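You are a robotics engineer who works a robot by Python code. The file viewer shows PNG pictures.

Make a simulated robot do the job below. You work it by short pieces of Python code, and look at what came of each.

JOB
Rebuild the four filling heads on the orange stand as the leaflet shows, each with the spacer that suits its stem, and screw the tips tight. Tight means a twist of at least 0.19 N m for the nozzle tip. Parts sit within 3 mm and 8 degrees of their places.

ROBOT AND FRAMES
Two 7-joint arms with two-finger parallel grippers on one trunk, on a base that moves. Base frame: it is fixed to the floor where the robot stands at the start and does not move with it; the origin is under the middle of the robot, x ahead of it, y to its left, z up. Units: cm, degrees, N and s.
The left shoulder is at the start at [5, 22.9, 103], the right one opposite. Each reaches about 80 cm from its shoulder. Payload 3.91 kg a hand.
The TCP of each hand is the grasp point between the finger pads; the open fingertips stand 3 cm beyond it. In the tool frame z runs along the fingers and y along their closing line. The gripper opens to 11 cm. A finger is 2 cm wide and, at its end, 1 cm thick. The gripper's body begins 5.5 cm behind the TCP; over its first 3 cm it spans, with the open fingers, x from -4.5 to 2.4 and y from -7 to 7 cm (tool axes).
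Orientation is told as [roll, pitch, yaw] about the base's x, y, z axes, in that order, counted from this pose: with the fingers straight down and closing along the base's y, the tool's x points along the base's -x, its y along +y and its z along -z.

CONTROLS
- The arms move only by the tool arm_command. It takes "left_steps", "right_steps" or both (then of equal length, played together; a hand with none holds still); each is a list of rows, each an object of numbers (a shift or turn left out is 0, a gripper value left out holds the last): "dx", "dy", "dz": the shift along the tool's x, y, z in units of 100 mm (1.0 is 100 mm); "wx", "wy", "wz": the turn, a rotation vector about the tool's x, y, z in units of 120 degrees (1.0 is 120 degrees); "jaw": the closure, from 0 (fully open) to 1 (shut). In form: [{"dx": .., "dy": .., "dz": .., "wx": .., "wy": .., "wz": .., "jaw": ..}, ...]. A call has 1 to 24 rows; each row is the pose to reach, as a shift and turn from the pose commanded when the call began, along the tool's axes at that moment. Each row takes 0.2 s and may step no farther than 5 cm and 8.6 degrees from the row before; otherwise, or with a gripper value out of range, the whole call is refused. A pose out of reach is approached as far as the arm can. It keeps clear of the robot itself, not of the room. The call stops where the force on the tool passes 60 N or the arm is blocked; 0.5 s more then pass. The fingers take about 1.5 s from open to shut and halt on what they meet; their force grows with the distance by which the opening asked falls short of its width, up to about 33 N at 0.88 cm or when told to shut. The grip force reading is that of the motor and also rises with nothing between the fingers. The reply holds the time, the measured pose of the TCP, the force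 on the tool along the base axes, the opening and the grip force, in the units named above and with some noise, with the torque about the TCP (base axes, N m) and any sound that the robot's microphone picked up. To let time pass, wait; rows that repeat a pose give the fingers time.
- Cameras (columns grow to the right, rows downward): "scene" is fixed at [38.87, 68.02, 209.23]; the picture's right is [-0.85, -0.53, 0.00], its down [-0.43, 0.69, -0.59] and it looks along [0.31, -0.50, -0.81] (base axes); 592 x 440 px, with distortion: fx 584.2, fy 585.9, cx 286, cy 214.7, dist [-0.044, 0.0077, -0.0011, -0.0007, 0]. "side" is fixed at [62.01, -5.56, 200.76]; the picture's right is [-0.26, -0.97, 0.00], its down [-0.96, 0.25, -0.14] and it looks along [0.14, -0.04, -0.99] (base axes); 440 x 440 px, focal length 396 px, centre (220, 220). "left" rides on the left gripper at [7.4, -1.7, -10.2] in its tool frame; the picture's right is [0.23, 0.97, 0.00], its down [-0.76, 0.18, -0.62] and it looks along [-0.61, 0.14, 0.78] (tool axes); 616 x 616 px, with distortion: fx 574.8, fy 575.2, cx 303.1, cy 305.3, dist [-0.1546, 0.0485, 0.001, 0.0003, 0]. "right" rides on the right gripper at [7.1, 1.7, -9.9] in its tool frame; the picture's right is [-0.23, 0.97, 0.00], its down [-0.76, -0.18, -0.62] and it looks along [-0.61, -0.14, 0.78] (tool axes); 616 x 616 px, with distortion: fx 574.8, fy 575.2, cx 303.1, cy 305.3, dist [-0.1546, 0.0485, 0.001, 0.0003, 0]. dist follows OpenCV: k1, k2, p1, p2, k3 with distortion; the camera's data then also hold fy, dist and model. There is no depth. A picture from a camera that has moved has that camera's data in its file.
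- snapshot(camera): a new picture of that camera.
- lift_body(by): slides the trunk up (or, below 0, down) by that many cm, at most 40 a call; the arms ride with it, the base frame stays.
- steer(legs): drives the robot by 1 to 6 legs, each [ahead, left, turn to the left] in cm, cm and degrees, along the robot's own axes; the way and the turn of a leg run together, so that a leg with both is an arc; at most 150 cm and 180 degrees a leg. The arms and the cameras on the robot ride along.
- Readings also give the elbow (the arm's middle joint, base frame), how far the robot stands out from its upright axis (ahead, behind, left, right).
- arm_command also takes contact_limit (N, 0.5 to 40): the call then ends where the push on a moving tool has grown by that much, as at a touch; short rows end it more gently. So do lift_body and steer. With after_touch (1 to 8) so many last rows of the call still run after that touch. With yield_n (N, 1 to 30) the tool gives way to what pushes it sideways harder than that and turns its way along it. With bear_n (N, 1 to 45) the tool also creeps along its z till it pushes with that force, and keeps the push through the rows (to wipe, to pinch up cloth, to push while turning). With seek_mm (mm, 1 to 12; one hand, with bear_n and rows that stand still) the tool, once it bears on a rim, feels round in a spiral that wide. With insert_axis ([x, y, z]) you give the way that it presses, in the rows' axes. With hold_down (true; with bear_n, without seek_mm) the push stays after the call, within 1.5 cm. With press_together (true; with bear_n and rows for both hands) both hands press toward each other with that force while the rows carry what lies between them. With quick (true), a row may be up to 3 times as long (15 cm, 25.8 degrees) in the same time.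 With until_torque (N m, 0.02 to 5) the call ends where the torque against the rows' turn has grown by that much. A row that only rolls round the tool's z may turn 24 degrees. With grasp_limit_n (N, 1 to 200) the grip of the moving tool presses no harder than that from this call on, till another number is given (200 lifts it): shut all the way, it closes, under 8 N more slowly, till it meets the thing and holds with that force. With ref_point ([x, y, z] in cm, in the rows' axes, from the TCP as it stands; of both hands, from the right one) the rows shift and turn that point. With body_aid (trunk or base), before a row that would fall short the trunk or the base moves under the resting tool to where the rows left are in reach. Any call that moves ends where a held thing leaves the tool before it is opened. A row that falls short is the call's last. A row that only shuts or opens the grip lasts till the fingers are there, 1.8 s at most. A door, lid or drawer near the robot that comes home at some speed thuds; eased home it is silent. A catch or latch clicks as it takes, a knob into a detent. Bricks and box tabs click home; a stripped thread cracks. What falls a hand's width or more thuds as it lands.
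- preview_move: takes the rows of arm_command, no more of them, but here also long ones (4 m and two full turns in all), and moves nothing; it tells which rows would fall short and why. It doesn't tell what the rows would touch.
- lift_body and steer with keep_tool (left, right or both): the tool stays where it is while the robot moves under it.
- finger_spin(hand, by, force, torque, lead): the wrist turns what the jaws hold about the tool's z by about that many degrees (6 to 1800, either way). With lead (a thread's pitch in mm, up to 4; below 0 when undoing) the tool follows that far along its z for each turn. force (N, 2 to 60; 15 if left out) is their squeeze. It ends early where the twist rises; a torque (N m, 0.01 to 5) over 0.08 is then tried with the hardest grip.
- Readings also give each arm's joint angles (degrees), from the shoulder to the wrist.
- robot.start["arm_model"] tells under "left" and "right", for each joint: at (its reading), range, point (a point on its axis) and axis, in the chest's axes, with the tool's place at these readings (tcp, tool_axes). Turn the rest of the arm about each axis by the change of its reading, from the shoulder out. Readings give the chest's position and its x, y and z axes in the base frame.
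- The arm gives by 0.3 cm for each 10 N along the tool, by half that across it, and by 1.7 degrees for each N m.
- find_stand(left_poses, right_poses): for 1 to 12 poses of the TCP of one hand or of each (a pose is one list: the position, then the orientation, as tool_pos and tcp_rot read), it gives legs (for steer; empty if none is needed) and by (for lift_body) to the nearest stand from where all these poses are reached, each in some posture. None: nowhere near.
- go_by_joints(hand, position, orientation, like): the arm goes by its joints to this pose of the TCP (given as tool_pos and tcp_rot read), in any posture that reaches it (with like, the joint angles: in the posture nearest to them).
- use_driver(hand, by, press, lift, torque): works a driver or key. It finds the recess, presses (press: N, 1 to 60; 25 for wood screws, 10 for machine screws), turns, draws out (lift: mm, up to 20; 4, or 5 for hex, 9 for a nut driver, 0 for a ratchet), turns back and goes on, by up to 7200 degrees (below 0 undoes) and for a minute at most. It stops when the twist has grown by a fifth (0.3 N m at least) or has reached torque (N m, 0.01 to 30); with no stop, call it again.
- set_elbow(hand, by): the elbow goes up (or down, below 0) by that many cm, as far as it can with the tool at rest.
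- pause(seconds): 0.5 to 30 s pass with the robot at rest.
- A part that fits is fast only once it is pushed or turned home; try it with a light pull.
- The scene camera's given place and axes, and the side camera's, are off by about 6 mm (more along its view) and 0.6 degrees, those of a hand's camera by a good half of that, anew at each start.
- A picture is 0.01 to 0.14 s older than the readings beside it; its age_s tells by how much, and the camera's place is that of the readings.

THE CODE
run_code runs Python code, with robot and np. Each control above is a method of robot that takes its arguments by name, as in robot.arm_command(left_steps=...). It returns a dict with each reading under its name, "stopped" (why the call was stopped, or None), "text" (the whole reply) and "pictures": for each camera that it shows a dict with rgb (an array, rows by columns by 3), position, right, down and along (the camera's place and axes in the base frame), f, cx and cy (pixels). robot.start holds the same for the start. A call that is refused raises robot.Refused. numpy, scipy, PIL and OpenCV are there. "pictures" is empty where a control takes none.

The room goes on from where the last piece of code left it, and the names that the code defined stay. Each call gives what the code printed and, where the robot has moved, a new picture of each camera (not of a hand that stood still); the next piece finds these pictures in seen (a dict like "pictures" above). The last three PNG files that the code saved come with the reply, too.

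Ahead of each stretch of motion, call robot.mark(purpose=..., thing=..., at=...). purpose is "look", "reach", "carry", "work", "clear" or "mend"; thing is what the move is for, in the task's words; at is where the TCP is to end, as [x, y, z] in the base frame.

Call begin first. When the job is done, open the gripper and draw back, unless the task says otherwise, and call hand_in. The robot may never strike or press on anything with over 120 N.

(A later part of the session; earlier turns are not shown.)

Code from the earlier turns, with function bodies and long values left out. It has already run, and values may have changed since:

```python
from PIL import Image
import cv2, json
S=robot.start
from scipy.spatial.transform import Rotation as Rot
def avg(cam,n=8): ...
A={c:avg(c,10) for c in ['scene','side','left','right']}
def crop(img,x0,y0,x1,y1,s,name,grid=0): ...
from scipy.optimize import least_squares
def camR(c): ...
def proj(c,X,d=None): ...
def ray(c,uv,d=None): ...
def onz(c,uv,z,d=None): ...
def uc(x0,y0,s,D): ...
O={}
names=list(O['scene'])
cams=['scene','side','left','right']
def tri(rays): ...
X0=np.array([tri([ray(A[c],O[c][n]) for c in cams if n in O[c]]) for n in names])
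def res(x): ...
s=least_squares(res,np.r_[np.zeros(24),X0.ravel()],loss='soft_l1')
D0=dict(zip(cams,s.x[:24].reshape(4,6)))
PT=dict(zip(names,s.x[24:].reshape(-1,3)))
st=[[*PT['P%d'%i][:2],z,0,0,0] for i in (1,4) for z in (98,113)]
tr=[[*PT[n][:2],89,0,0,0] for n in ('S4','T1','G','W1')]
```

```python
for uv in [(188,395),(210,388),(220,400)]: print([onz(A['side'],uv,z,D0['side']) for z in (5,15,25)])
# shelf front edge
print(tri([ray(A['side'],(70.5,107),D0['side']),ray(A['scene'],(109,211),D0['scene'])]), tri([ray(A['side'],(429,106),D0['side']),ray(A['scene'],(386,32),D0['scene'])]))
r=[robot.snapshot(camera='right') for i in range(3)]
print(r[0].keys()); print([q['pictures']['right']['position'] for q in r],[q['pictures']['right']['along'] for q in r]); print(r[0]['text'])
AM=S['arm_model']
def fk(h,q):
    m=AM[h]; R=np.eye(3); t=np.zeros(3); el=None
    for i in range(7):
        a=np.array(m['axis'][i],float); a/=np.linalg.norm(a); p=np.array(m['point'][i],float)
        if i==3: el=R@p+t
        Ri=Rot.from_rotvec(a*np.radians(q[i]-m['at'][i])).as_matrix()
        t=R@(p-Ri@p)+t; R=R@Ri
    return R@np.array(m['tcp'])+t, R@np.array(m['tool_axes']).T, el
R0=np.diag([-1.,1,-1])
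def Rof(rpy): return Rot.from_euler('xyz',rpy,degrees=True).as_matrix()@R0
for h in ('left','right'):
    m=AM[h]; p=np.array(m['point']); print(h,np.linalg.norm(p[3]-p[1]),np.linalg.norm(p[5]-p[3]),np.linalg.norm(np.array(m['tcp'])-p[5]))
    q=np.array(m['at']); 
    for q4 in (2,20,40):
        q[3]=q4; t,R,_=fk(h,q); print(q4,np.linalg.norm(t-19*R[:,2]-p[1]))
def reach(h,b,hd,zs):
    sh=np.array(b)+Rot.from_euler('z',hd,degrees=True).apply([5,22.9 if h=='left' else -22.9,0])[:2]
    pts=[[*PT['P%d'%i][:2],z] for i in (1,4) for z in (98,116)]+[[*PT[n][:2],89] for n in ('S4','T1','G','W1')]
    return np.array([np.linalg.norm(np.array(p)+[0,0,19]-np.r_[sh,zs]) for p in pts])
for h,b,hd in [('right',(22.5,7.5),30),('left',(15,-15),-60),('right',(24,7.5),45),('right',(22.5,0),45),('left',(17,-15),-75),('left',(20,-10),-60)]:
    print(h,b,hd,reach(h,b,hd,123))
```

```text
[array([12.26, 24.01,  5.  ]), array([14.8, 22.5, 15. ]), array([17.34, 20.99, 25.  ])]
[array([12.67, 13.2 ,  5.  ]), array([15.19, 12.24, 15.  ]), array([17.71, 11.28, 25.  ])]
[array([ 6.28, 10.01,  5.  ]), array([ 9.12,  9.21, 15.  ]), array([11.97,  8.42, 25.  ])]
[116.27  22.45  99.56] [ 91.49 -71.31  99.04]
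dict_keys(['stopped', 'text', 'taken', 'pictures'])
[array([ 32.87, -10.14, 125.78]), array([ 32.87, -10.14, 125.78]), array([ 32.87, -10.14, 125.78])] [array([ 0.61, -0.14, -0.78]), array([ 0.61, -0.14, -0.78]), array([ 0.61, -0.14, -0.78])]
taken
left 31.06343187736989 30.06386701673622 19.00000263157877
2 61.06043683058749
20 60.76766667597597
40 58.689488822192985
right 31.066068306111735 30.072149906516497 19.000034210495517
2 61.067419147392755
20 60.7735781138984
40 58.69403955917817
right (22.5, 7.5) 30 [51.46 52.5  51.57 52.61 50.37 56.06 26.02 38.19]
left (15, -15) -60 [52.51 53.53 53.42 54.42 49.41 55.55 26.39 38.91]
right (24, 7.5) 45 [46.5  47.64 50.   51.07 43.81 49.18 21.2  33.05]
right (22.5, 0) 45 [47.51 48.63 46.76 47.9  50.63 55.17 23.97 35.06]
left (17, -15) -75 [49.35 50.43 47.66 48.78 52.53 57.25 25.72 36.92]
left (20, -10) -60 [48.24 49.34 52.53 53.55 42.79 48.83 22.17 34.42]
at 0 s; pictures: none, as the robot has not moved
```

```python
VIEWS=[]
def brief(r):
    print('stopped:',r['stopped'],'t',r.get('clock'),'pos',r.get('right_tool_pos'),'rot',r.get('right_tcp_rot'),'F',r.get('right_wrist_force'),'T',r.get('right_wrist_torque'),'w',r.get('right_grip_width'),'gf',r.get('right_gripper_force'))
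robot.mark(purpose='reach',thing='the springs on the tray',at=[62.5,17,115.8])
a=Rot.from_euler('z',-15,degrees=True).apply([22,7.5,0])/0.9886
r=robot.steer(legs=[[float(a[0]),float(a[1]),30]])
print(r['text'])
```

```text
clock: 2.1
left_tool_pos: [43.19, 35.5, 117.93]
left_tcp_rot: [0.1, 0.0, 30.0]
left_wrist_force: [-0.3, 0.0, 0.0]
left_wrist_torque: [0.03, 0.0, -0.01]
left_grip_width: 11.0
left_gripper_force: 0.1
left_joint angles: [137.8, 33.7, -85.5, 93.4, 135.2, -115.2, 71.9]
left_elbow: [22.52, 52.08, 122.86]
right_tool_pos: [62.52, 16.97, 115.87]
right_tcp_rot: [0.1, -0.1, 29.8]
right_wrist_force: [0.6, -0.4, -0.4]
right_wrist_torque: [-0.01, 0.02, 0.0]
right_grip_width: 11.0
right_gripper_force: 0.0
right_joint angles: [129.1, 27.2, -85.0, 82.3, -55.8, 115.2, -115.3]
right_elbow: [62.84, -9.71, 121.03]
trunk travel left (down, up): [-25.0, 25.3]
robot x, y, heading: [21.87, 7.16, 30.0]
stands out: [44.5, 29.5, 44.7, 41.8]
chest position: [21.82, 7.39, 103.02]
chest axes: [[0.8664, 0.4993, -0.0003], [-0.4993, 0.8664, 0.0001], [0.0003, 0.0001, 1.0]]
at 2 s; pictures: scene, right, left, side
```

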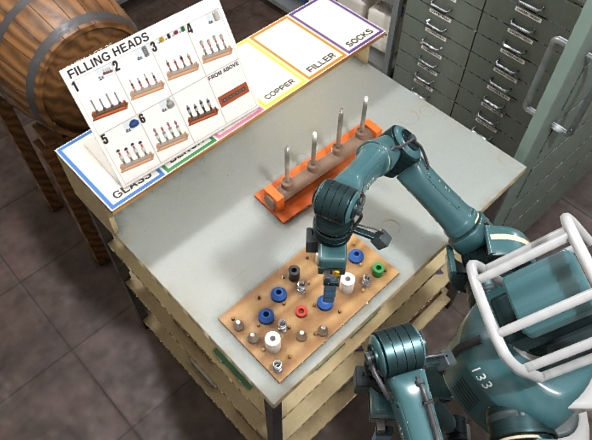

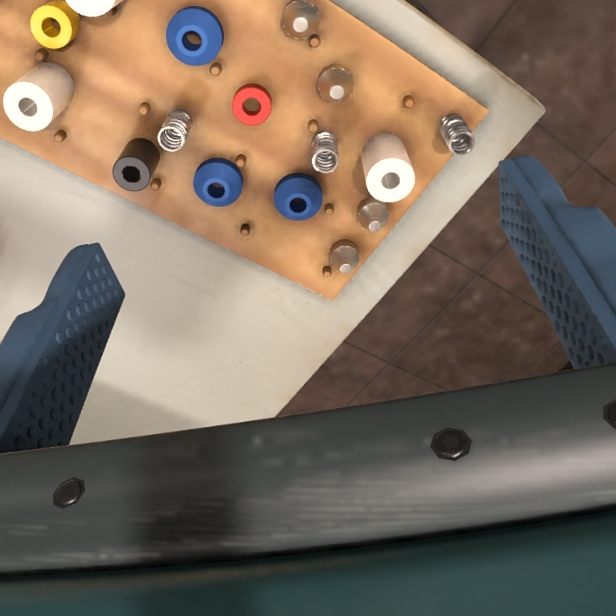

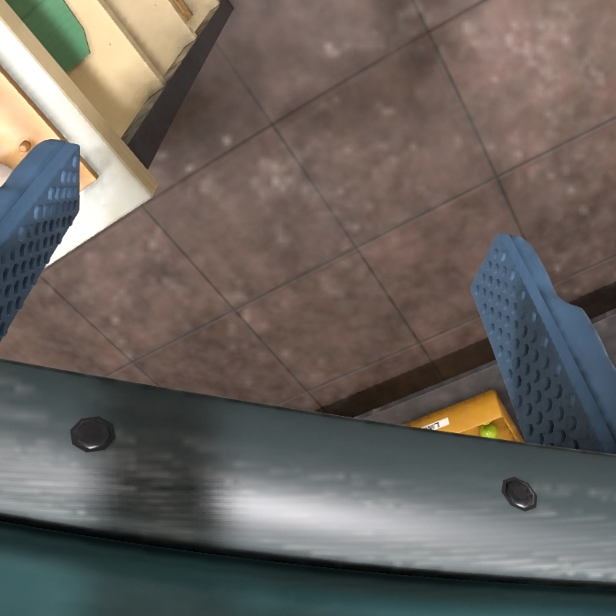

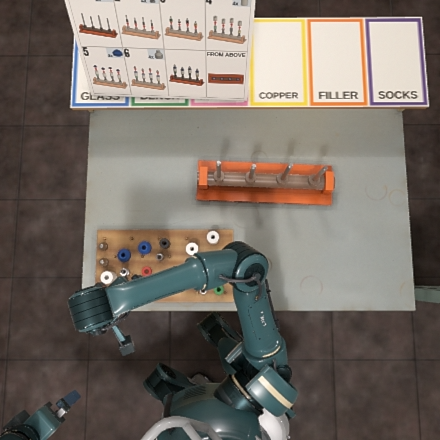

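```python
V={}
V['v0']=A['right']
V['v1']=avg('right',5); V['v1']['r']=r
V['v0']['r']=S
A1={c:avg(c,5) for c in ('scene','side')}
robot.mark(purpose='reach',thing='the springs on the tray',at=[62.5,17,115.8])
r=robot.lift_body(by=20,keep_tool='right')
print(r['text'])
crop(V['v1']['rgb'],0,0,280,250,4,'a.png',20)
crop(V['v1']['rgb'],230,0,510,310,4,'b.png',20)
```

```text
clock: 5.6
left_tool_pos: [43.11, 35.54, 138.07]
left_tcp_rot: [0.1, 0.0, 30.0]
left_wrist_force: [0.3, -0.7, 0.0]
left_wrist_torque: [-0.03, 0.01, 0.02]
left_grip_width: 11.0
left_gripper_force: 0.0
left_joint angles: [137.8, 33.7, -85.6, 93.5, 135.3, -115.0, 72.0]
left_elbow: [22.4, 52.15, 143.12]
right_tool_pos: [62.38, 17.24, 115.84]
right_tcp_rot: [0.1, -0.1, 29.9]
right_wrist_force: [0.5, -0.8, -1.2]
right_wrist_torque: [0.03, 0.05, 0.0]
right_grip_width: 11.0
right_gripper_force: 0.0
right_joint angles: [112.2, 36.9, -94.2, 109.6, -70.2, 92.7, -107.4]
right_elbow: [66.86, -12.87, 132.74]
trunk travel left (down, up): [-45.0, 5.3]
robot x, y, heading: [21.92, 7.18, 30.0]
stands out: [44.4, 29.5, 44.8, 45.9]
chest position: [21.91, 7.43, 123.1]
chest axes: [[0.8662, 0.4997, 0.0001], [-0.4997, 0.8662, 0.0], [-0.0001, -0.0001, 1.0]]
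at 6 s; pictures: scene, left, side, a.png, b.png
```

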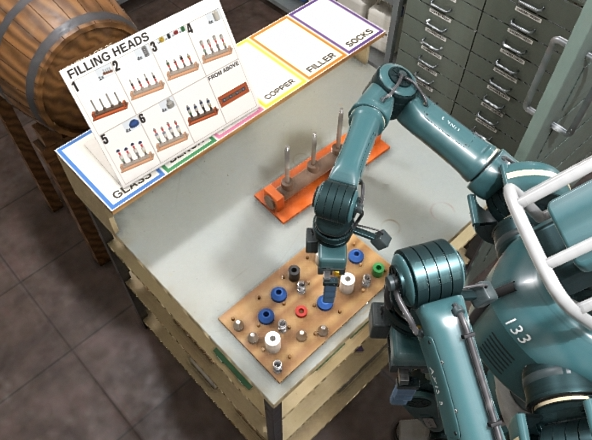

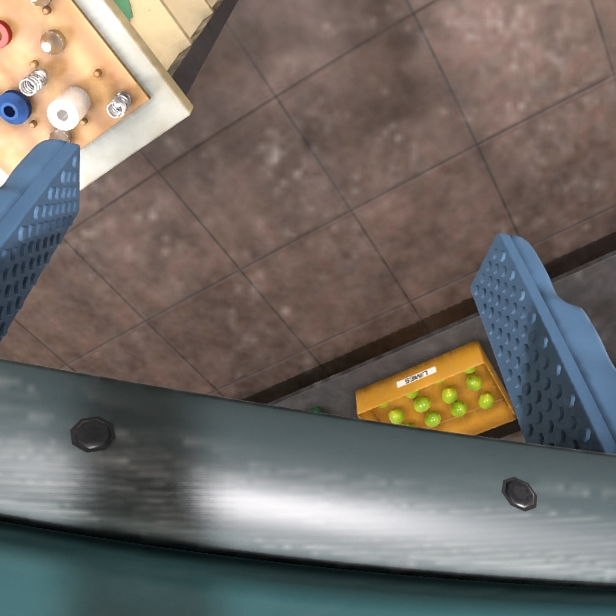

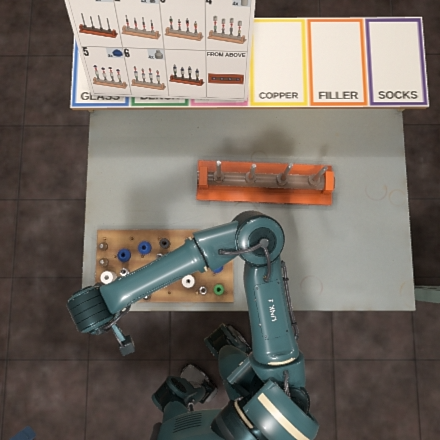

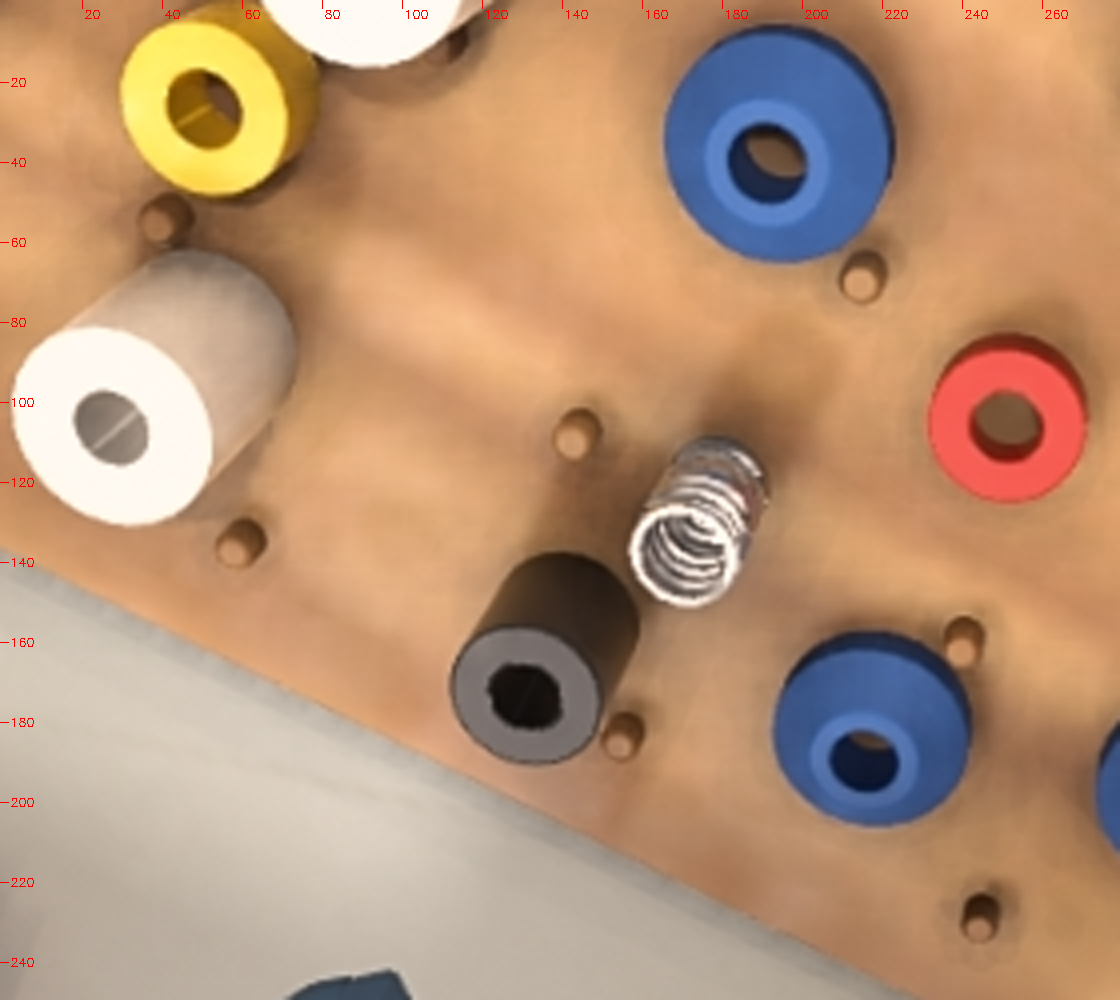

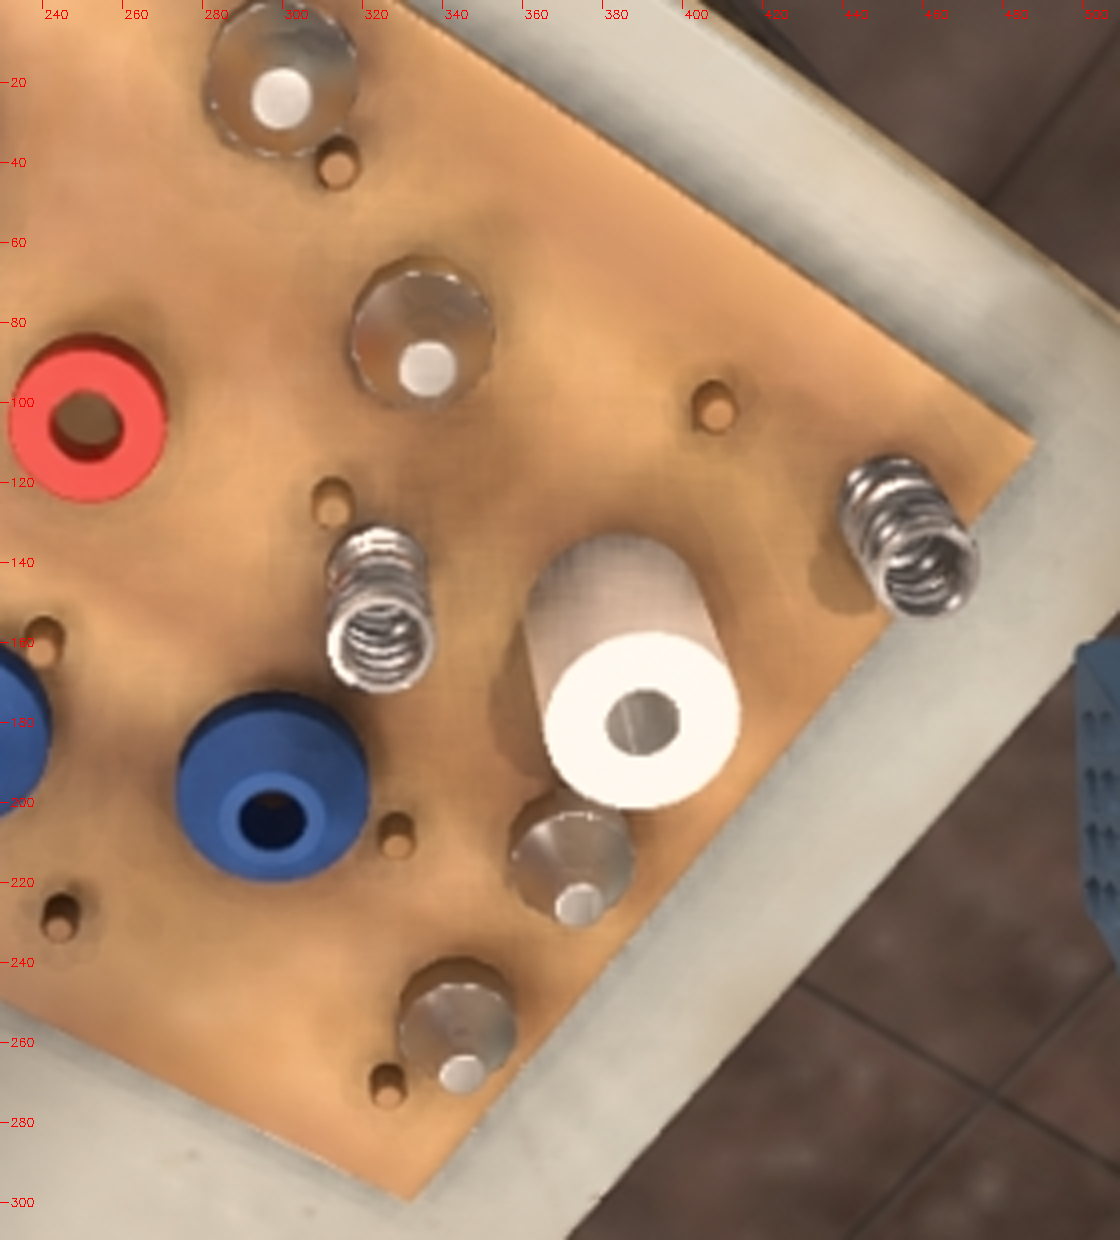

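```python
O['side'].update(uc(85,220,8,dict(a1=(157,148),a2=(377,148),a3=(595,148),a4=(815,147),b1=(240,292),b2=(459,291),b3=(678,291),b5=(1120,291),c2=(370,435),c3=(588,434),c5=(1032,436),d1=(228,581),d2=(450,581),d3=(674,581),d4=(897,581))))
O['scene'].update(uc(210,215,6,dict(a1=(138,622),a2=(293,493),a3=(441,371),a4=(584,253),b1=(291,661),b2=(443,530),b3=(591,402),b5=(863,172),c2=(474,672),c3=(625,540),c5=(903,295),d1=(477,849),d2=(632,711),d3=(777,577),d4=(919,448))))
O['left'].update(uc(0,220,3,dict(d4=(362,196),c5=(176,256),b5=(51,326),d3=(601,291),c3=(632,430),b3=(495,492),d2=(828,379),c2=(841,505),d1=(1034,460))))
OV={}
OV['v0']=dict(O['right']); OV['v0'].update(uc(360,160,4,dict(d5=(292,245),c5=(397,458),b5=(216,635),b4=(551,645))))
OV['v1']=uc(0,0,4,dict(Y=(204,108),W2=(111,427),B3=(767,163),R=(1006,426),K=(525,696),B2=(864,761),S2=(686,553),b4=(162,222),a4=(237,546),b3=(575,438),a3=(621,740),c3=(860,283),b2=(963,651),a2=(979,926)))
OV['v1'].update(uc(230,0,4,dict(T4=(281,98),T3=(427,369),S3=(380,640),B4=(272,819),W4=(643,722),S4=(925,571),T2=(578,905),T1=(461,1073),d2=(338,168),d1=(717,413),c2=(332,509),b1=(397,843),a1=(387,1094),cNL=(1035,441),cFL=(410,1201))))
PEG=[a+b for a in 'abcd' for b in '12345']
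EXTRA=[]
def BA(verbose=True,spos=.07,srot=.1):
    global D0,PT,DH,DV
    fixed=['scene','side','left']; vs=list(OV)
    names=sorted(set(n for c in fixed for n in O[c])|set(n for v in vs for n in OV[v]))
    X0=[]
    for n in names:
        if n in PT: X0.append(PT[n])
        else:
            for cc,oo in [(V[v],OV[v]) for v in vs]+[(A[c],O[c]) for c in fixed]:
                if n in oo: X0.append(onz(cc,oo[n],86.3 if n in PEG else 100)); break
    ix={n:i for i,n in enumerate(names)}; nv=len(vs); k=24+6*nv
    def res(x):
        D=x[:24].reshape(4,6); E=x[24:k].reshape(-1,6); X=x[k:].reshape(-1,3); r=[]
        for i,c in enumerate(fixed):
            ns=list(O[c]); r.append(((proj(A[c],X[[ix[n] for n in ns]],D[i])-np.array([O[c][n] for n in ns]))/(.35 if i<2 else .5)).ravel())
        for i in range(4): r.append(D[i]/(np.array([.4,.4,.7,.4,.4,.4])*(1 if i<2 else .55)))
        for j,v in enumerate(vs):
            ns=list(OV[v]); r.append(((proj(V[v],X[[ix[n] for n in ns]],D[3]+E[j])-np.array([OV[v][n] for n in ns]))/.5).ravel())
            r.append(E[j]/np.array([spos]*3+[srot]*3)/V[v].get('slack',1))
        g=lambda n:X[ix[n]]
        for grp in (['W1','W2','W3','W4'],['B1','B2','B3','B4'],['T1','T2','T3','T4'],['cFR','cNR','cNL','cFL'],['C1','C2','C3','C4'],['oFL','oNL','oNR'],['S1','S2','S3','S4'],[p for p in PEG if p in ix]):
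            z=np.array([g(n)[2] for n in grp]); r.append((z-z.mean())/.02)
        for i in '1234': r.append((g('P'+i)-g('C'+i))[:2]/.02)
        r.append((g('P1')-2*g('P2')+g('P3'))[:2]/.01); r.append((g('P2')-2*g('P3')+g('P4'))[:2]/.01)
        for f in EXTRA: r.append(np.atleast_1d(f(g)))
        return np.concatenate(r)
    s=least_squares(res,np.r_[np.zeros(k),np.ravel(X0)],loss='soft_l1',f_scale=1.5)
    D=s.x[:24].reshape(4,6); D0=dict(zip(fixed,D)); DH=D[3]; DV=dict(zip(vs,s.x[24:k].reshape(-1,6))); PT=dict(zip(names,s.x[k:].reshape(-1,3)))
    C=np.linalg.inv(s.jac.T@s.jac); sd=np.sqrt(np.diag(C))
    print('rms',np.sqrt(np.mean(s.fun**2)),'DH',DH,'+-',sd[18:24]); 
    for v in vs:
        ns=list(OV[v]); e=proj(V[v],[PT[n] for n in ns],DH+DV[v])-np.array([OV[v][n] for n in ns]); en=np.linalg.norm(e,axis=1)
        print(v,DV[v],'px',np.sqrt(np.mean(en**2)).round(2),ns[en.argmax()],en.max().round(2))
    if verbose:
        for n in names:
            if n not in PEG[1:]: print(n,PT[n],sd[k+3*ix[n]:k+3*ix[n]+3])
BA()
def ortho(c,ctr,d,half=2.5,sc=60):
    g=(np.arange(int(2*half*sc))+.5)/sc-half
    Yy,Xx=np.meshgrid(-g,-g)   # up = +x, left = +y
    W=np.c_[ctr[0]+Xx.ravel(),ctr[1]+Yy.ravel(),np.full(Xx.size,ctr[2])]
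    uv=proj(c,W,d).astype(np.float32).reshape(*Xx.shape,2)
    return cv2.remap(c['rgb'],uv[...,0],uv[...,1],cv2.INTER_CUBIC)
def radial(c,ctr,d,rs):
    th=np.linspace(0,2*np.pi,72,endpoint=False)
    W=np.array(ctr)+np.stack([np.outer(rs,np.cos(th)),np.outer(rs,np.sin(th)),np.zeros((len(rs),72))],-1)
    uv=proj(c,W.reshape(-1,3),d).astype(np.float32).reshape(len(rs),72,2)
    return cv2.remap(c['rgb'].astype(np.float32),uv[...,0],uv[...,1],cv2.INTER_CUBIC)
rs=np.arange(.2,2.3,.02)
from scipy.signal import find_peaks
for n in ['W2','W4','Y','R','K','B3','B2','S2','S3','T3','T4']:
    I=radial(V['v1'],PT[n],DH+DV['v1'],rs); g=np.median(np.linalg.norm(np.gradient(I,axis=0),axis=2),axis=1)
    pk,_=find_peaks(g,height=3); print(n,rs[pk],g[pk])
crop(V['v1']['rgb'],0,220,160,460,4,'a.png',20)
crop(V['v1']['rgb'],480,140,616,380,4,'b.png',20)
```

```text
rms 0.4430301436056692 DH [-0.02 -0.19 -0.94 -0.07  0.02  0.09] +- [0.17 0.19 0.35 0.15 0.16 0.14]
v0 [-0.    0.02 -0.02  0.04  0.03 -0.03] px 0.29 cFR 0.48
v1 [ 0.   -0.04  0.   -0.06 -0.02  0.06] px 0.2 S4 0.46
B1 [65.18 -4.76 87.31] [0.32 0.21 0.43]
B2 [75.78 14.15 87.31] [0.35 0.19 0.43]
B3 [65.43 10.28 87.31] [0.31 0.18 0.43]
B4 [75.2  20.45 87.31] [0.34 0.19 0.43]
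C1 [ 89.49 -11.84  92.17] [0.42 0.24 0.44]
C2 [ 86.8  -20.42  92.17] [0.41 0.27 0.44]
C3 [ 84.12 -29.01  92.17] [0.41 0.3  0.44]
C4 [ 81.44 -37.58  92.17] [0.41 0.34 0.44]
G [58.73 -3.59 88.06] [0.3  0.2  0.43]
K [75.31  7.99 88.95] [0.35 0.19 0.45]
P1 [ 89.49 -11.85 105.23] [0.41 0.24 0.4 ]
P2 [ 86.8  -20.43 103.83] [0.41 0.27 0.41]
P3 [ 84.12 -29.   106.01] [0.41 0.3  0.4 ]
P4 [ 81.44 -37.58 104.54] [0.41 0.34 0.42]
R [68.99 15.17 86.54] [0.32 0.18 0.44]
S1 [59.67  0.66 88.78] [0.29 0.19 0.42]
S2 [71.91 10.34 88.78] [0.33 0.19 0.42]
S3 [70.47 21.03 88.78] [0.32 0.18 0.42]
S4 [66.31 29.67 88.77] [0.3  0.19 0.42]
T1 [79.3  25.69 88.06] [0.36 0.2  0.42]
T2 [74.87 26.53 88.06] [0.34 0.2  0.42]
T3 [65.82 20.37 88.06] [0.3  0.18 0.42]
T4 [62.32 16.78 88.06] [0.29 0.17 0.42]
W1 [73.31 -5.78 90.03] [0.35 0.22 0.42]
W2 [71.63  0.72 90.02] [0.34 0.2  0.42]
W3 [63.16  4.   90.02] [0.3  0.18 0.42]
W4 [70.04 25.67 90.03] [0.32 0.19 0.42]
Y [66.9   0.99 87.3 ] [0.32 0.2  0.43]
a1 [81.51 24.91 86.04] [0.37 0.21 0.43]
cFL [84.67 26.51 85.34] [0.39 0.21 0.44]
cFR [ 74.4  -12.05  85.34] [0.37 0.24 0.44]
cNL [64.41 31.91 85.35] [0.3  0.2  0.44]
cNR [54.17 -6.68 85.34] [0.28 0.2  0.44]
oFL [97.24 -7.51 85.83] [0.47 0.26 0.48]
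oNL [85.77 -3.98 85.83] [0.41 0.24 0.48]
oNR [ 73.95 -42.02  85.83] [0.4  0.38 0.48]
W2 [0.66 1.72] [36.5  28.73]
W4 [0.64 1.7 ] [39.22 27.25]
Y [0.64 1.4 ] [42.02 29.86]
R [0.66 1.34 1.4 ] [24.51 10.67 12.81]
K [0.66 1.32 1.4 ] [24.04 15.68 18.81]
B3 [0.24 0.66 1.02 1.7 ] [ 3.2  31.69  8.54  3.65]
B2 [0.66 1.02] [24.04  7.  ]
S2 [0.38 0.48 0.62 0.66 0.72 0.84 0.96 1.1 ] [20.78 23.05 20.05 20.52 21.12 33.5  32.32  4.25]
S3 [0.28 0.4  0.48 0.52 0.64 0.72 0.84 0.96] [21.3  15.39 19.03 18.91 14.51 19.18 22.28 16.02]
T3 [0.34 0.48] [ 3.31 30.36]
T4 [0.34 0.46] [ 3.29 36.13]
at 6 s; pictures: a.png, b.png
```

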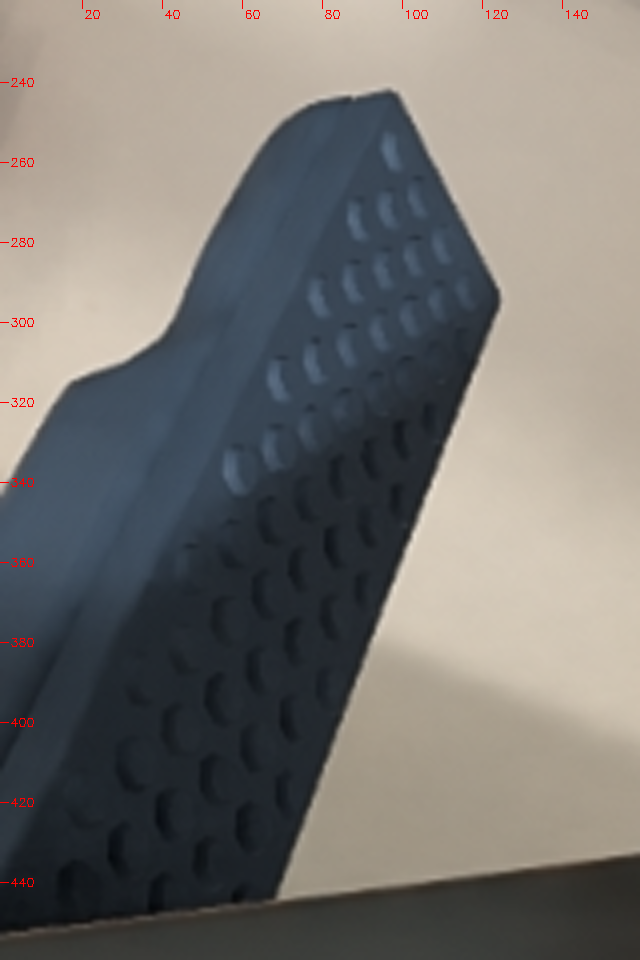

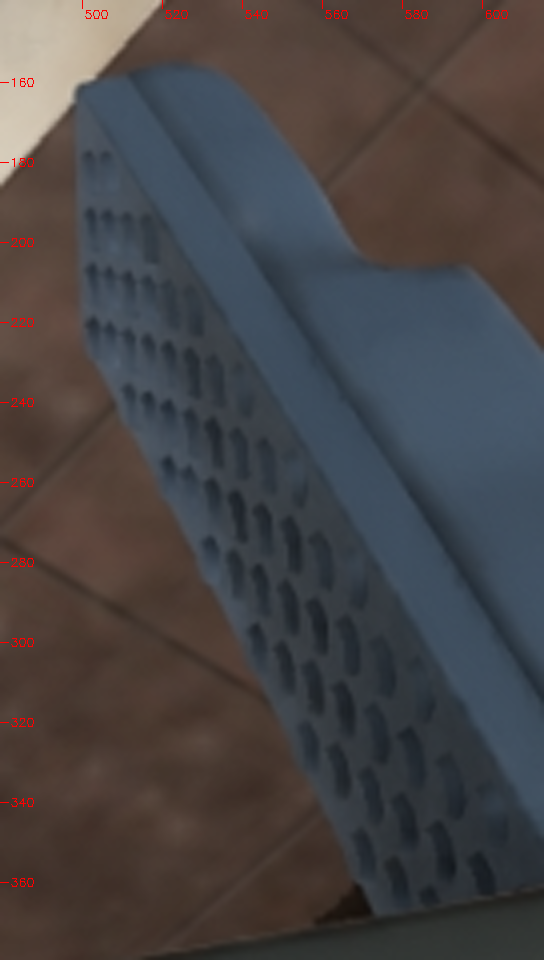

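```python
def toolcam(v):
    r=v['r']; R=Rof(r['right_tcp_rot']); p=np.array(r['right_tool_pos'])
    c=dict(v); c['position']=R.T@(v['position']-p)
    for k in ('right','down','along'): c[k]=R.T@v[k]
    return c
np.set_printoptions(precision=3,suppress=True,linewidth=150)
for v in ('v0','v1'):
    c=toolcam(V[v]); print(c['position'],c['right'],c['down'],c['along'])
FO=uc(0,220,4,dict(a=(396,91),b=(501,298))); FO.update(uc(480,140,4,dict(c=(77,88),d=(84,335))))
FP=np.array([[1,-5.5,3],[-1,-5.5,3],[1,5.5,3],[-1,5.5,3]],float)
print(np.array(list(FO.values())))
print(proj(c,FP)); print(proj(c,FP,DH))
for d in (None,DH):
  for k,y in zip('abcd',(-5.5,-5.5,5.5,5.5)):
    p,v=ray(c,FO[k],d); print(k,p+v*(y-p[1])/v[1], p+v*(3-p[2])/v[2])
# finger profile on x=+1 plane
for uv in uc(480,140,4,dict(a=(215,66),b=(365,262),c=(468,266),d=(543,355),e=(128,75))).values():
    p,v=ray(c,uv,DH); print(p+v*(1-p[0])/v[0])
```

```text
[ 6.983  1.727 -9.989] [-0.228  0.974  0.   ] [-0.761 -0.178 -0.623] [-0.607 -0.143  0.782]
[ 7.125  1.792 -9.959] [-0.226  0.974  0.001] [-0.762 -0.176 -0.624] [-0.607 -0.142  0.782]
[[ 98.625 242.375]
 [124.875 294.125]
 [498.875 161.625]
 [500.625 223.375]]
[[ 88.476 224.864]
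 [118.771 283.772]
 [512.108 135.659]
 [513.785 207.141]]
[[101.666 236.379]
 [129.569 291.539]
 [500.662 154.349]
 [502.834 220.588]]
a [ 0.394 -5.5    3.059] [ 0.425 -5.467  3.   ]
b [-1.41  -5.5    3.037] [-1.386 -5.479  3.   ]
c [-0.321  5.5    4.34 ] [0.377 5.152 3.   ]
d [-2.337  5.5    4.387] [-1.423  5.142  3.   ]
a [ 0.996 -5.5    2.692] [ 0.837 -5.673  3.   ]
b [-0.845 -5.5    2.675] [-1.058 -5.682  3.   ]
c [0.697 5.5   3.207] [0.804 5.446 3.   ]
d [-1.239  5.5    3.247] [-1.077  5.436  3.   ]
[1.    6.215 2.582]
[1.    6.219 0.056]
[ 1.     6.7   -0.158]
[ 1.     6.713 -1.069]
[1.    5.688 2.672]
at 6 s; pictures: none, as the robot has not moved
```

```python
TRAY=85.35
RAD=dict(S=.95,W=1.7,B=1.9,T=1.22,G=1.4,R=1.4,K=1.4,Y=1.4)
PARTS=['S1','S2','S3','S4','G','R','K','Y','W1','W2','W3','W4','B1','B2','B3','B4','T1','T2','T3','T4']
TIPH=dict(S=2.0,W=2.6,B=.2,T=.3,G=.95,R=.25,K=1.9,Y=.85)
def pegs():
    P_={p:PT[p] for p in PEG if p in PT}
    if 'c4' not in P_: P_['c4']=(PT['c3']+PT['c5'])/2
    if 'c1' not in P_: P_['c1']=2*PT['c2']-PT['c3']
    if 'a5' not in P_: P_['a5']=2*PT['a4']-PT['a3']
    return P_
def clear(n,yaw,left,extra=1.4):
    c=PT[n]; w=RAD[n[0]]+extra/2; tip=TRAY+TIPH[n[0]]; best=(9,None)
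    ex=np.array([np.cos(np.radians(yaw)),np.sin(np.radians(yaw))]); ey=np.array([-ex[1],ex[0]])
    obs=[(m,PT[m],RAD[m[0]]) for m in left if m!=n]+[(m,p,.32) for m,p in pegs().items()]
    for m,p,rr in obs:
        if p[2]<tip-.12: continue
        t=1.0 if p[2]-tip<2.7 else 1.5
        d=p[:2]-c[:2]; x=abs(d@ex); y=abs(d@ey)
        dd=np.hypot(max(x-1,0),max(y-(w+t),RAD[n[0]]-y,0))-rr
        if dd<best[0]: best=(dd,m)
    return best
left=list(PARTS); ys=np.arange(-90,90,15)
print('   ',ys)
for grp in (PARTS[:4],PARTS[4:8],PARTS[8:12],PARTS[12:16],PARTS[16:]):
    for n in grp: print(n,' '.join('%5.1f'%clear(n,y,left)[0] for y in ys))
    left=[m for m in left if m not in grp]
```

```text
[-90 -75 -60 -45 -30 -15   0  15  30  45  60  75]
S1   0.8   0.4   0.3   0.3   0.1   0.3   0.2   0.2   0.6   1.3   1.8   1.4
S2   0.1   0.7   0.7   0.9   0.7   0.8   1.0   0.4  -0.1   0.0   0.1  -0.1
S3   0.2   0.0   0.3   0.9   0.3   0.1   0.3   0.2   0.1   0.3   0.0   0.2
S4   1.5   2.1   2.6   2.8   2.5   1.9   1.3   1.0   1.0   1.1   0.9   1.0
G   1.5   1.5   1.9   2.5   3.3   3.4   3.6   3.0   2.3   1.7   1.4   1.5
R   1.2   1.1   0.5  -0.1   0.0  -0.1   0.3   1.0   1.5   1.6   1.4   1.1
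K   3.3   2.9   2.2   1.5   1.1   1.1   1.2   1.0   1.3   1.9   2.7   3.2
Y  -0.6  -0.7  -0.1   0.8   0.9   1.0   0.9   0.2  -0.6  -0.5  -0.6  -0.7
W1   3.8   4.2   3.8   3.1   2.3   1.7   1.5   1.6   1.5   1.7   2.3   3.1
W2   3.8   4.2   3.8   3.1   2.3   1.7   1.5   1.6   1.5   1.7   2.3   3.1
W3   3.9   4.2   4.8   5.6   6.3   6.4   5.8   4.9   4.3   3.9   3.9   3.9
W4   0.2   0.3   0.2   0.7   1.5   2.1   2.5   2.9   2.4   1.8   1.0   0.3
B1   0.1   0.7   1.2   1.8   1.8   1.3   0.7   0.0  -0.3  -0.3  -0.3  -0.3
B2  -0.0   0.5   0.8   0.8   0.8   0.7   0.8   0.4  -0.1  -0.3  -0.3  -0.3
B3   0.0  -0.1  -0.3  -0.3  -0.3   0.1   0.6   1.2   1.7   1.4   0.6  -0.1
B4   1.9   1.4   0.8   0.3  -0.3  -0.3  -0.3  -0.2   0.4   0.9   1.4   1.4
T1  -0.3   0.0   0.5   0.8   1.1   1.4   1.0   0.6   0.2  -0.3  -0.3  -0.3
T2   0.2   0.3   0.8   1.5   1.0   0.3   0.1   0.2   0.1   0.4   0.2   0.4
T3   0.3   0.2  -0.2  -0.1  -0.2   0.3   1.0   1.5   1.5   0.8   0.2   0.3
T4   0.1  -0.3  -0.3  -0.3  -0.3  -0.3  -0.1   0.2   0.7   1.1   0.9   0.4
at 6 s; pictures: none, as the robot has not moved
```

```python
LAST=dict(r=r); LOG=[]
def cur():
    r=LAST['r']; return np.array(r['right_tool_pos'],float),Rof(r['right_tcp_rot'])
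def yawof(R): return Rot.from_matrix(R@R0.T).as_euler('xyz',degrees=True)[2]
def mkrows(path,base=None):
    p0,Rc=base or cur(); rows=[]
    for p,R,w in path:
        d=Rc.T@(np.array(p)-p0)/10; wv=Rot.from_matrix(Rc.T@R).as_rotvec(degrees=True)/120
        row=dict(dx=d[0],dy=d[1],dz=d[2],wx=wv[0],wy=wv[1],wz=wv[2])
        if w is not None: row['jaw']=float(np.clip(1-w/11,0,1))
        rows.append({k:round(float(v),5) for k,v in row.items()})
    return rows
def run(path,base=None,**kw):
    r=robot.arm_command(right_steps=mkrows(path,base),**kw); LAST['r']=r; LOG.append((path[-1],r)); brief(r)
    for l in r['text'].split('\n'):
        if not l.startswith(('left_','right_','clock','trunk','robot x','stands','chest')): print('  >',l)
    return r
def ss(t): t=np.clip(t,0,1); return t*t*(3-2*t)
def bez(C,n=200):
    from scipy.special import comb
    C=np.array(C,float); k=len(C)-1; t=np.linspace(0,1,n)[:,None]
    return sum(comb(k,i)*t**i*(1-t)**(k-i)*C[i] for i in range(k+1))
def timed(curve,yaw1,w0=None,w1=None,yr=(0,1),wr=(0,1),vmax=4.4,nmin=4,base=None):
    p0,Rc=base or cur(); s=np.r_[0,np.cumsum(np.linalg.norm(np.diff(curve,axis=0),axis=1))]; L=s[-1]
    R1=Rof([0,0,yaw1]); rv=Rot.from_matrix(R1@Rc.T).as_rotvec()
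    for n in range(nmin,25):
        t=(np.arange(n)+.5)/n; v=np.minimum(1,np.minimum(t/.22,(1-t)/.28)+.12); u=np.cumsum(v)/v.sum()
        P_=np.array([np.interp(u*L,s,curve[:,i]) for i in range(3)]).T
        a=np.clip((u-yr[0])/(yr[1]-yr[0]),0,1); a=.6*a+.4*ss(a)
        if np.diff(np.r_[0,u]).max()*L<=vmax and np.diff(np.r_[0,a]).max()*np.degrees(np.linalg.norm(rv))<=8.4: break
    out=[]
    for i in range(n):
        w=None if w1 is None else (w1 if w0 is None else w0+(w1-w0)*np.clip((u[i]-wr[0])/(wr[1]-wr[0]),0,1))
        out.append((P_[i],Rot.from_rotvec(rv*a[i]).as_matrix()@Rc,w))
    return out
def look(name,n=3):
    v=avg('right',n); v['r']=LAST['r']; V[name]=v; return v
UP=np.array([0,0,1.])
p0,_=cur(); p1=np.r_[PT['S1'][:2],94.6]
path=timed(bez([p0,p0+(p1-p0)*.35+UP*2,p1+UP*8,p1]),52,11,3.4,wr=(0,.85))
print(len(path),robot.preview_move(right_steps=mkrows(path))['text'])
robot.mark(purpose='reach',thing='first spring',at=[*map(float,p1)])
r=run(path); print(r['right_joint angles'],r['right_elbow'],r['chest position'])
v=look('v2'); c=toolcam(v); print(c['position'])
Image.fromarray(v['rgb']).resize((1232,1232),Image.BICUBIC).save('a.png')
```

```text
8 every row is in reach
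stopped: None t 7.7 pos [59.8, 0.49, 94.66] rot [0.1, 0.0, 52.1] F [0.4, -0.3, 0.0] T [-0.02, -0.02, -0.02] w 3.43 gf 0.0
  > right joints allow a turn about the tool's z of: [300.0, -40.0]
[88.7, 69.8, -111.4, 136.7, -107.1, 75.0, -132.7] [62.47, -28.51, 122.17] [21.92, 7.44, 123.13]
[ 7.086  1.712 -9.887]
at 8 s; pictures: scene, right, side, a.png
```

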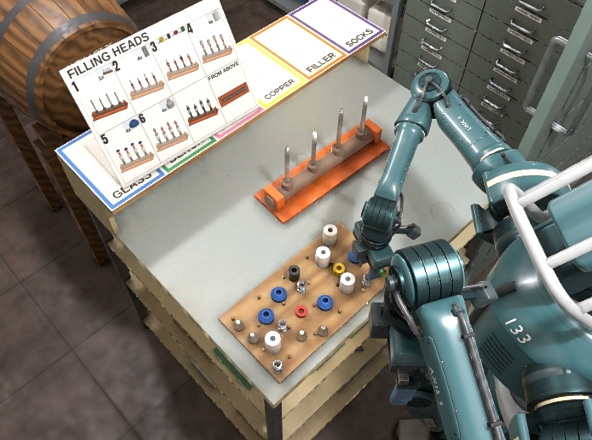

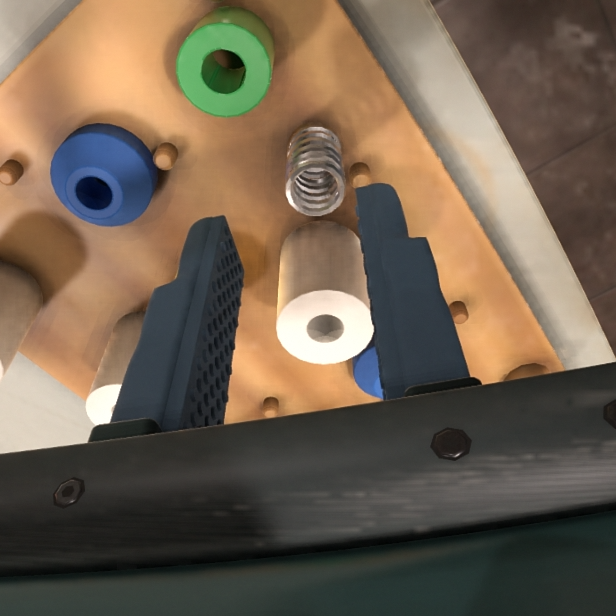

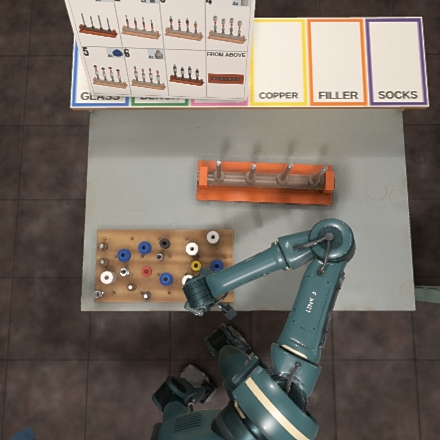

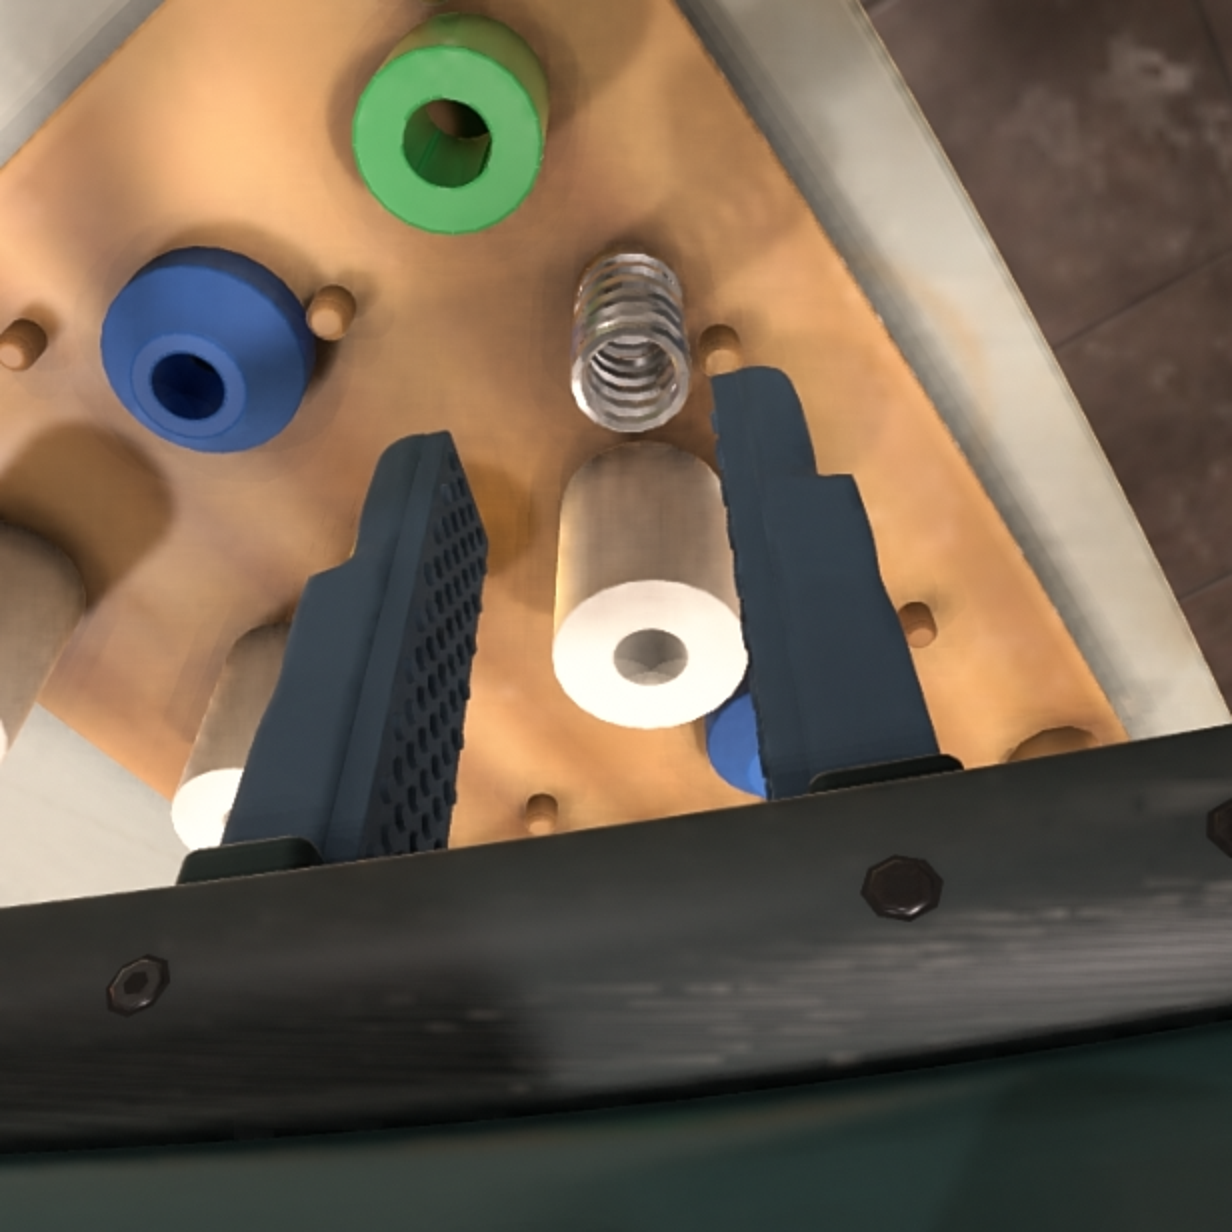

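```python
from scipy.ndimage import map_coordinates, gaussian_filter
from scipy.optimize import minimize
CR=dict(W=[.65,1.7],B=[.65,1.02],S=[.95],T=[.47],G=[.65,1.4],R=[.65,1.4],K=[.65,1.4],Y=[.65,1.4])
def fitc(c,ctr,radii,d,rng=.5,sc=50):
    half=max(radii)+rng+.2
    im=ortho(c,ctr,d,half,sc).astype(np.float32); n=im.shape[0]
    im=gaussian_filter(im,(1.0,1.0,0)); gy,gx=np.gradient(im,axis=(0,1))
    th=np.linspace(0,2*np.pi,90,endpoint=False); cs,sn=np.cos(th),np.sin(th); m=half*sc-.5
    def score(o):
        s=0
        for rr in radii:
            yy=m-(o[0]+rr*cs)*sc; xx=m-(o[1]+rr*sn)*sc
            g=np.sqrt(sum((map_coordinates(gy[...,k],[yy,xx],order=1)*cs+map_coordinates(gx[...,k],[yy,xx],order=1)*sn)**2 for k in range(3)))
            s+=np.mean(np.sqrt(g))
        return s
    G_=np.arange(-rng,rng+.01,.04); best=max(((score((a,b)),a,b) for a in G_ for b in G_))
    o=minimize(lambda o:-score(o),best[1:],method='Nelder-Mead',options=dict(xatol=.002,initial_simplex=np.array(best[1:])+np.array([[0,0],[.02,0],[0,.02]]))).x
    return np.array(ctr)+[o[0],o[1],0]
def overlay(c,circles,d,name,box=None,s=2):
    x0,y0,x1,y1=box or (0,0,c['rgb'].shape[1],c['rgb'].shape[0])
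    im=cv2.resize(c['rgb'][y0:y1,x0:x1],None,fx=s,fy=s,interpolation=cv2.INTER_CUBIC).copy()
    th=np.linspace(0,2*np.pi,36,endpoint=False)
    for ctr,rr in circles:
        W=np.array(ctr)+np.c_[rr*np.cos(th),rr*np.sin(th),0*th]
        for u in proj(c,W,d): cv2.circle(im,(int(round(((u[0]-x0+.5)*s-.5)*8)),int(round(((u[1]-y0+.5)*s-.5)*8))),8,(255,0,255),-1,cv2.LINE_AA,3)
    Image.fromarray(im).save(name)
def addview(vn,ns,rng=.5):
    c=V[vn]; OV.setdefault(vn,{}); out=[]
    for n in ns:
        rr=[.27] if n in PEG else CR[n[0]]
        q=fitc(c,PT[n] if n in PT else pegs()[n],rr,DH,rng if n not in PEG else .3); OV[vn][n]=proj(c,q,DH)[0]; out+=[(q,x) for x in rr]
        print(n,q-(PT[n] if n in PT else pegs()[n]))
    return out
cs_=addview('v2',['G','B1','S1','W3'])
OV['v2'].update(uc(0,0,2,dict(c5=(326,318),b5=(14,350),b3=(540,818),d3=(915,631))))
overlay(V['v2'],cs_,DH,'a.png',(0,0,480,420),2.5)
def MC():
    cs=[toolcam(V[v]) for v in V if 'r' in V[v]]; c=dict(cs[0])
    for k in ('position','right','down','along'): c[k]=np.mean([q[k] for q in cs],0)
    return c
M=MC()
FOBS=[(FP[i],FO[k]) for i,k in enumerate('abcd')]+list(zip([[1,-1.715,3],[-1,-1.715,3],[1,1.715,3]],uc(0,0,2,dict(a=(447,432),b=(487,545),c=(711,377))).values()))
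import inspect
def BA(verbose=True,spos=.05,srot=.08,sfin=2.5):
    global D0,PT,DH,DV,M
    M=MC()
    fixed=['scene','side','left']; vs=list(OV)
    names=sorted(set(n for c in fixed for n in O[c])|set(n for v in vs for n in OV[v]))
    X0=[]
    for n in names:
        if n in PT: X0.append(PT[n])
        else:
            for cc,oo in [(V[v],OV[v]) for v in vs]+[(A[c],O[c]) for c in fixed]:
                if n in oo: X0.append(onz(cc,oo[n],86. if n in PEG else 100)); break
    ix={n:i for i,n in enumerate(names)}; nv=len(vs); k=24+6*nv
    FX=np.array([f[0] for f in FOBS],float); FU=np.array([f[1] for f in FOBS])
    def res(x):
        D=x[:24].reshape(4,6); E=x[24:k].reshape(-1,6); X=x[k:].reshape(-1,3); r=[]
        for i,c in enumerate(fixed):
            ns=list(O[c]); r.append(((proj(A[c],X[[ix[n] for n in ns]],D[i])-np.array([O[c][n] for n in ns]))/(.35 if i<2 else .5)).ravel())
        for i in range(4): r.append(D[i]/(np.array([.4,.4,.9,.4,.4,.4])*(1 if i<2 else .6)))
        for j,v in enumerate(vs):
            ns=list(OV[v]); r.append(((proj(V[v],X[[ix[n] for n in ns]],D[3]+E[j])-np.array([OV[v][n] for n in ns]))/.5).ravel())
            r.append(E[j]/np.array([spos]*3+[srot]*3)/V[v].get('slack',1))
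        r.append(((proj(M,FX,D[3])-FU)/sfin).ravel())
        g=lambda n:X[ix[n]]
        for grp in (['W1','W2','W3','W4'],['B1','B2','B3','B4'],['T1','T2','T3','T4'],['cFR','cNR','cNL','cFL'],['C1','C2','C3','C4'],['oFL','oNL','oNR'],['S1','S2','S3','S4'],[p for p in PEG if p in ix]):
            z=np.array([g(n)[2] for n in grp]); r.append((z-z.mean())/.02)
        for i in '1234': r.append((g('P'+i)-g('C'+i))[:2]/.02)
        r.append((g('P1')-2*g('P2')+g('P3'))[:2]/.01); r.append((g('P2')-2*g('P3')+g('P4'))[:2]/.01)
        for f in EXTRA: r.append(np.atleast_1d(f(g)))
        return np.concatenate(r)
    x0=np.r_[D0['scene'],D0['side'],D0['left'],DH,np.ravel([DV.get(v,np.zeros(6)) for v in vs]),np.ravel(X0)]
    s=least_squares(res,x0,loss='soft_l1',f_scale=1.5,max_nfev=25)
    D=s.x[:24].reshape(4,6); D0=dict(zip(fixed,D)); DH=D[3]; DV=dict(zip(vs,s.x[24:k].reshape(-1,6))); PT=dict(zip(names,s.x[k:].reshape(-1,3)))
    C=np.linalg.inv(s.jac.T@s.jac); sd=np.sqrt(np.diag(C))
    print('rms',np.sqrt(np.mean(s.fun**2)).round(2),'DH',DH,'+-',sd[18:24]); print('finger res',(proj(M,FX,DH)-FU).round(1).ravel())
    for v in vs:
        ns=list(OV[v]); e=proj(V[v],[PT[n] for n in ns],DH+DV[v])-np.array([OV[v][n] for n in ns]); en=np.linalg.norm(e,axis=1)
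        print(v,DV[v],'px',np.sqrt(np.mean(en**2)).round(2),ns[en.argmax()],en.max().round(2))
    for n in (names if verbose is True else verbose or []):
        if n not in PEG[1:]: print(n,PT[n],sd[k+3*ix[n]:k+3*ix[n]+3])
BA(['S1','G','W3','B1','cNR','P1','P2','P3','P4','C1','a1'])
```

```text
G [0.026 0.253 0.   ]
B1 [0.087 0.231 0.   ]
S1 [0.134 0.351 0.   ]
W3 [0.061 0.247 0.   ]
rms 0.49 DH [ 0.061 -0.416 -0.949  0.078 -0.125  0.119] +- [0.049 0.046 0.094 0.121 0.132 0.114]
finger res [-0.8 -0.3  1.3  2.8 -0.9 -2.1 -0.4  2.2  2.3 -1.9  3.3  1.  -3.  -0.7]
v0 [-0.     0.004 -0.006  0.004  0.033 -0.027] px 0.38 G 0.57
v1 [ 0.014 -0.023  0.008 -0.065 -0.026  0.012] px 0.21 a1 0.36
v2 [-0.025  0.004 -0.017  0.063 -0.007  0.018] px 0.3 b3 0.59
S1 [59.567  0.944 88.842] [0.077 0.065 0.132]
G [58.563 -3.354 88.079] [0.078 0.062 0.14 ]
W3 [63.     4.211 90.02 ] [0.082 0.069 0.123]
B1 [65.051 -4.523 87.302] [0.093 0.068 0.136]
cNR [54.038 -6.471 85.346] [0.083 0.074 0.141]
P1 [ 89.31  -11.609 105.17 ] [0.152 0.123 0.206]
P2 [ 86.634 -20.167 103.761] [0.147 0.127 0.204]
P3 [ 83.959 -28.726 105.941] [0.15  0.145 0.209]
P4 [ 81.285 -37.285 104.464] [0.161 0.171 0.218]
C1 [ 89.315 -11.606  92.1  ] [0.153 0.123 0.205]
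a1 [81.346 25.086 86.013] [0.133 0.113 0.13 ]
at 8 s; pictures: a.png
```

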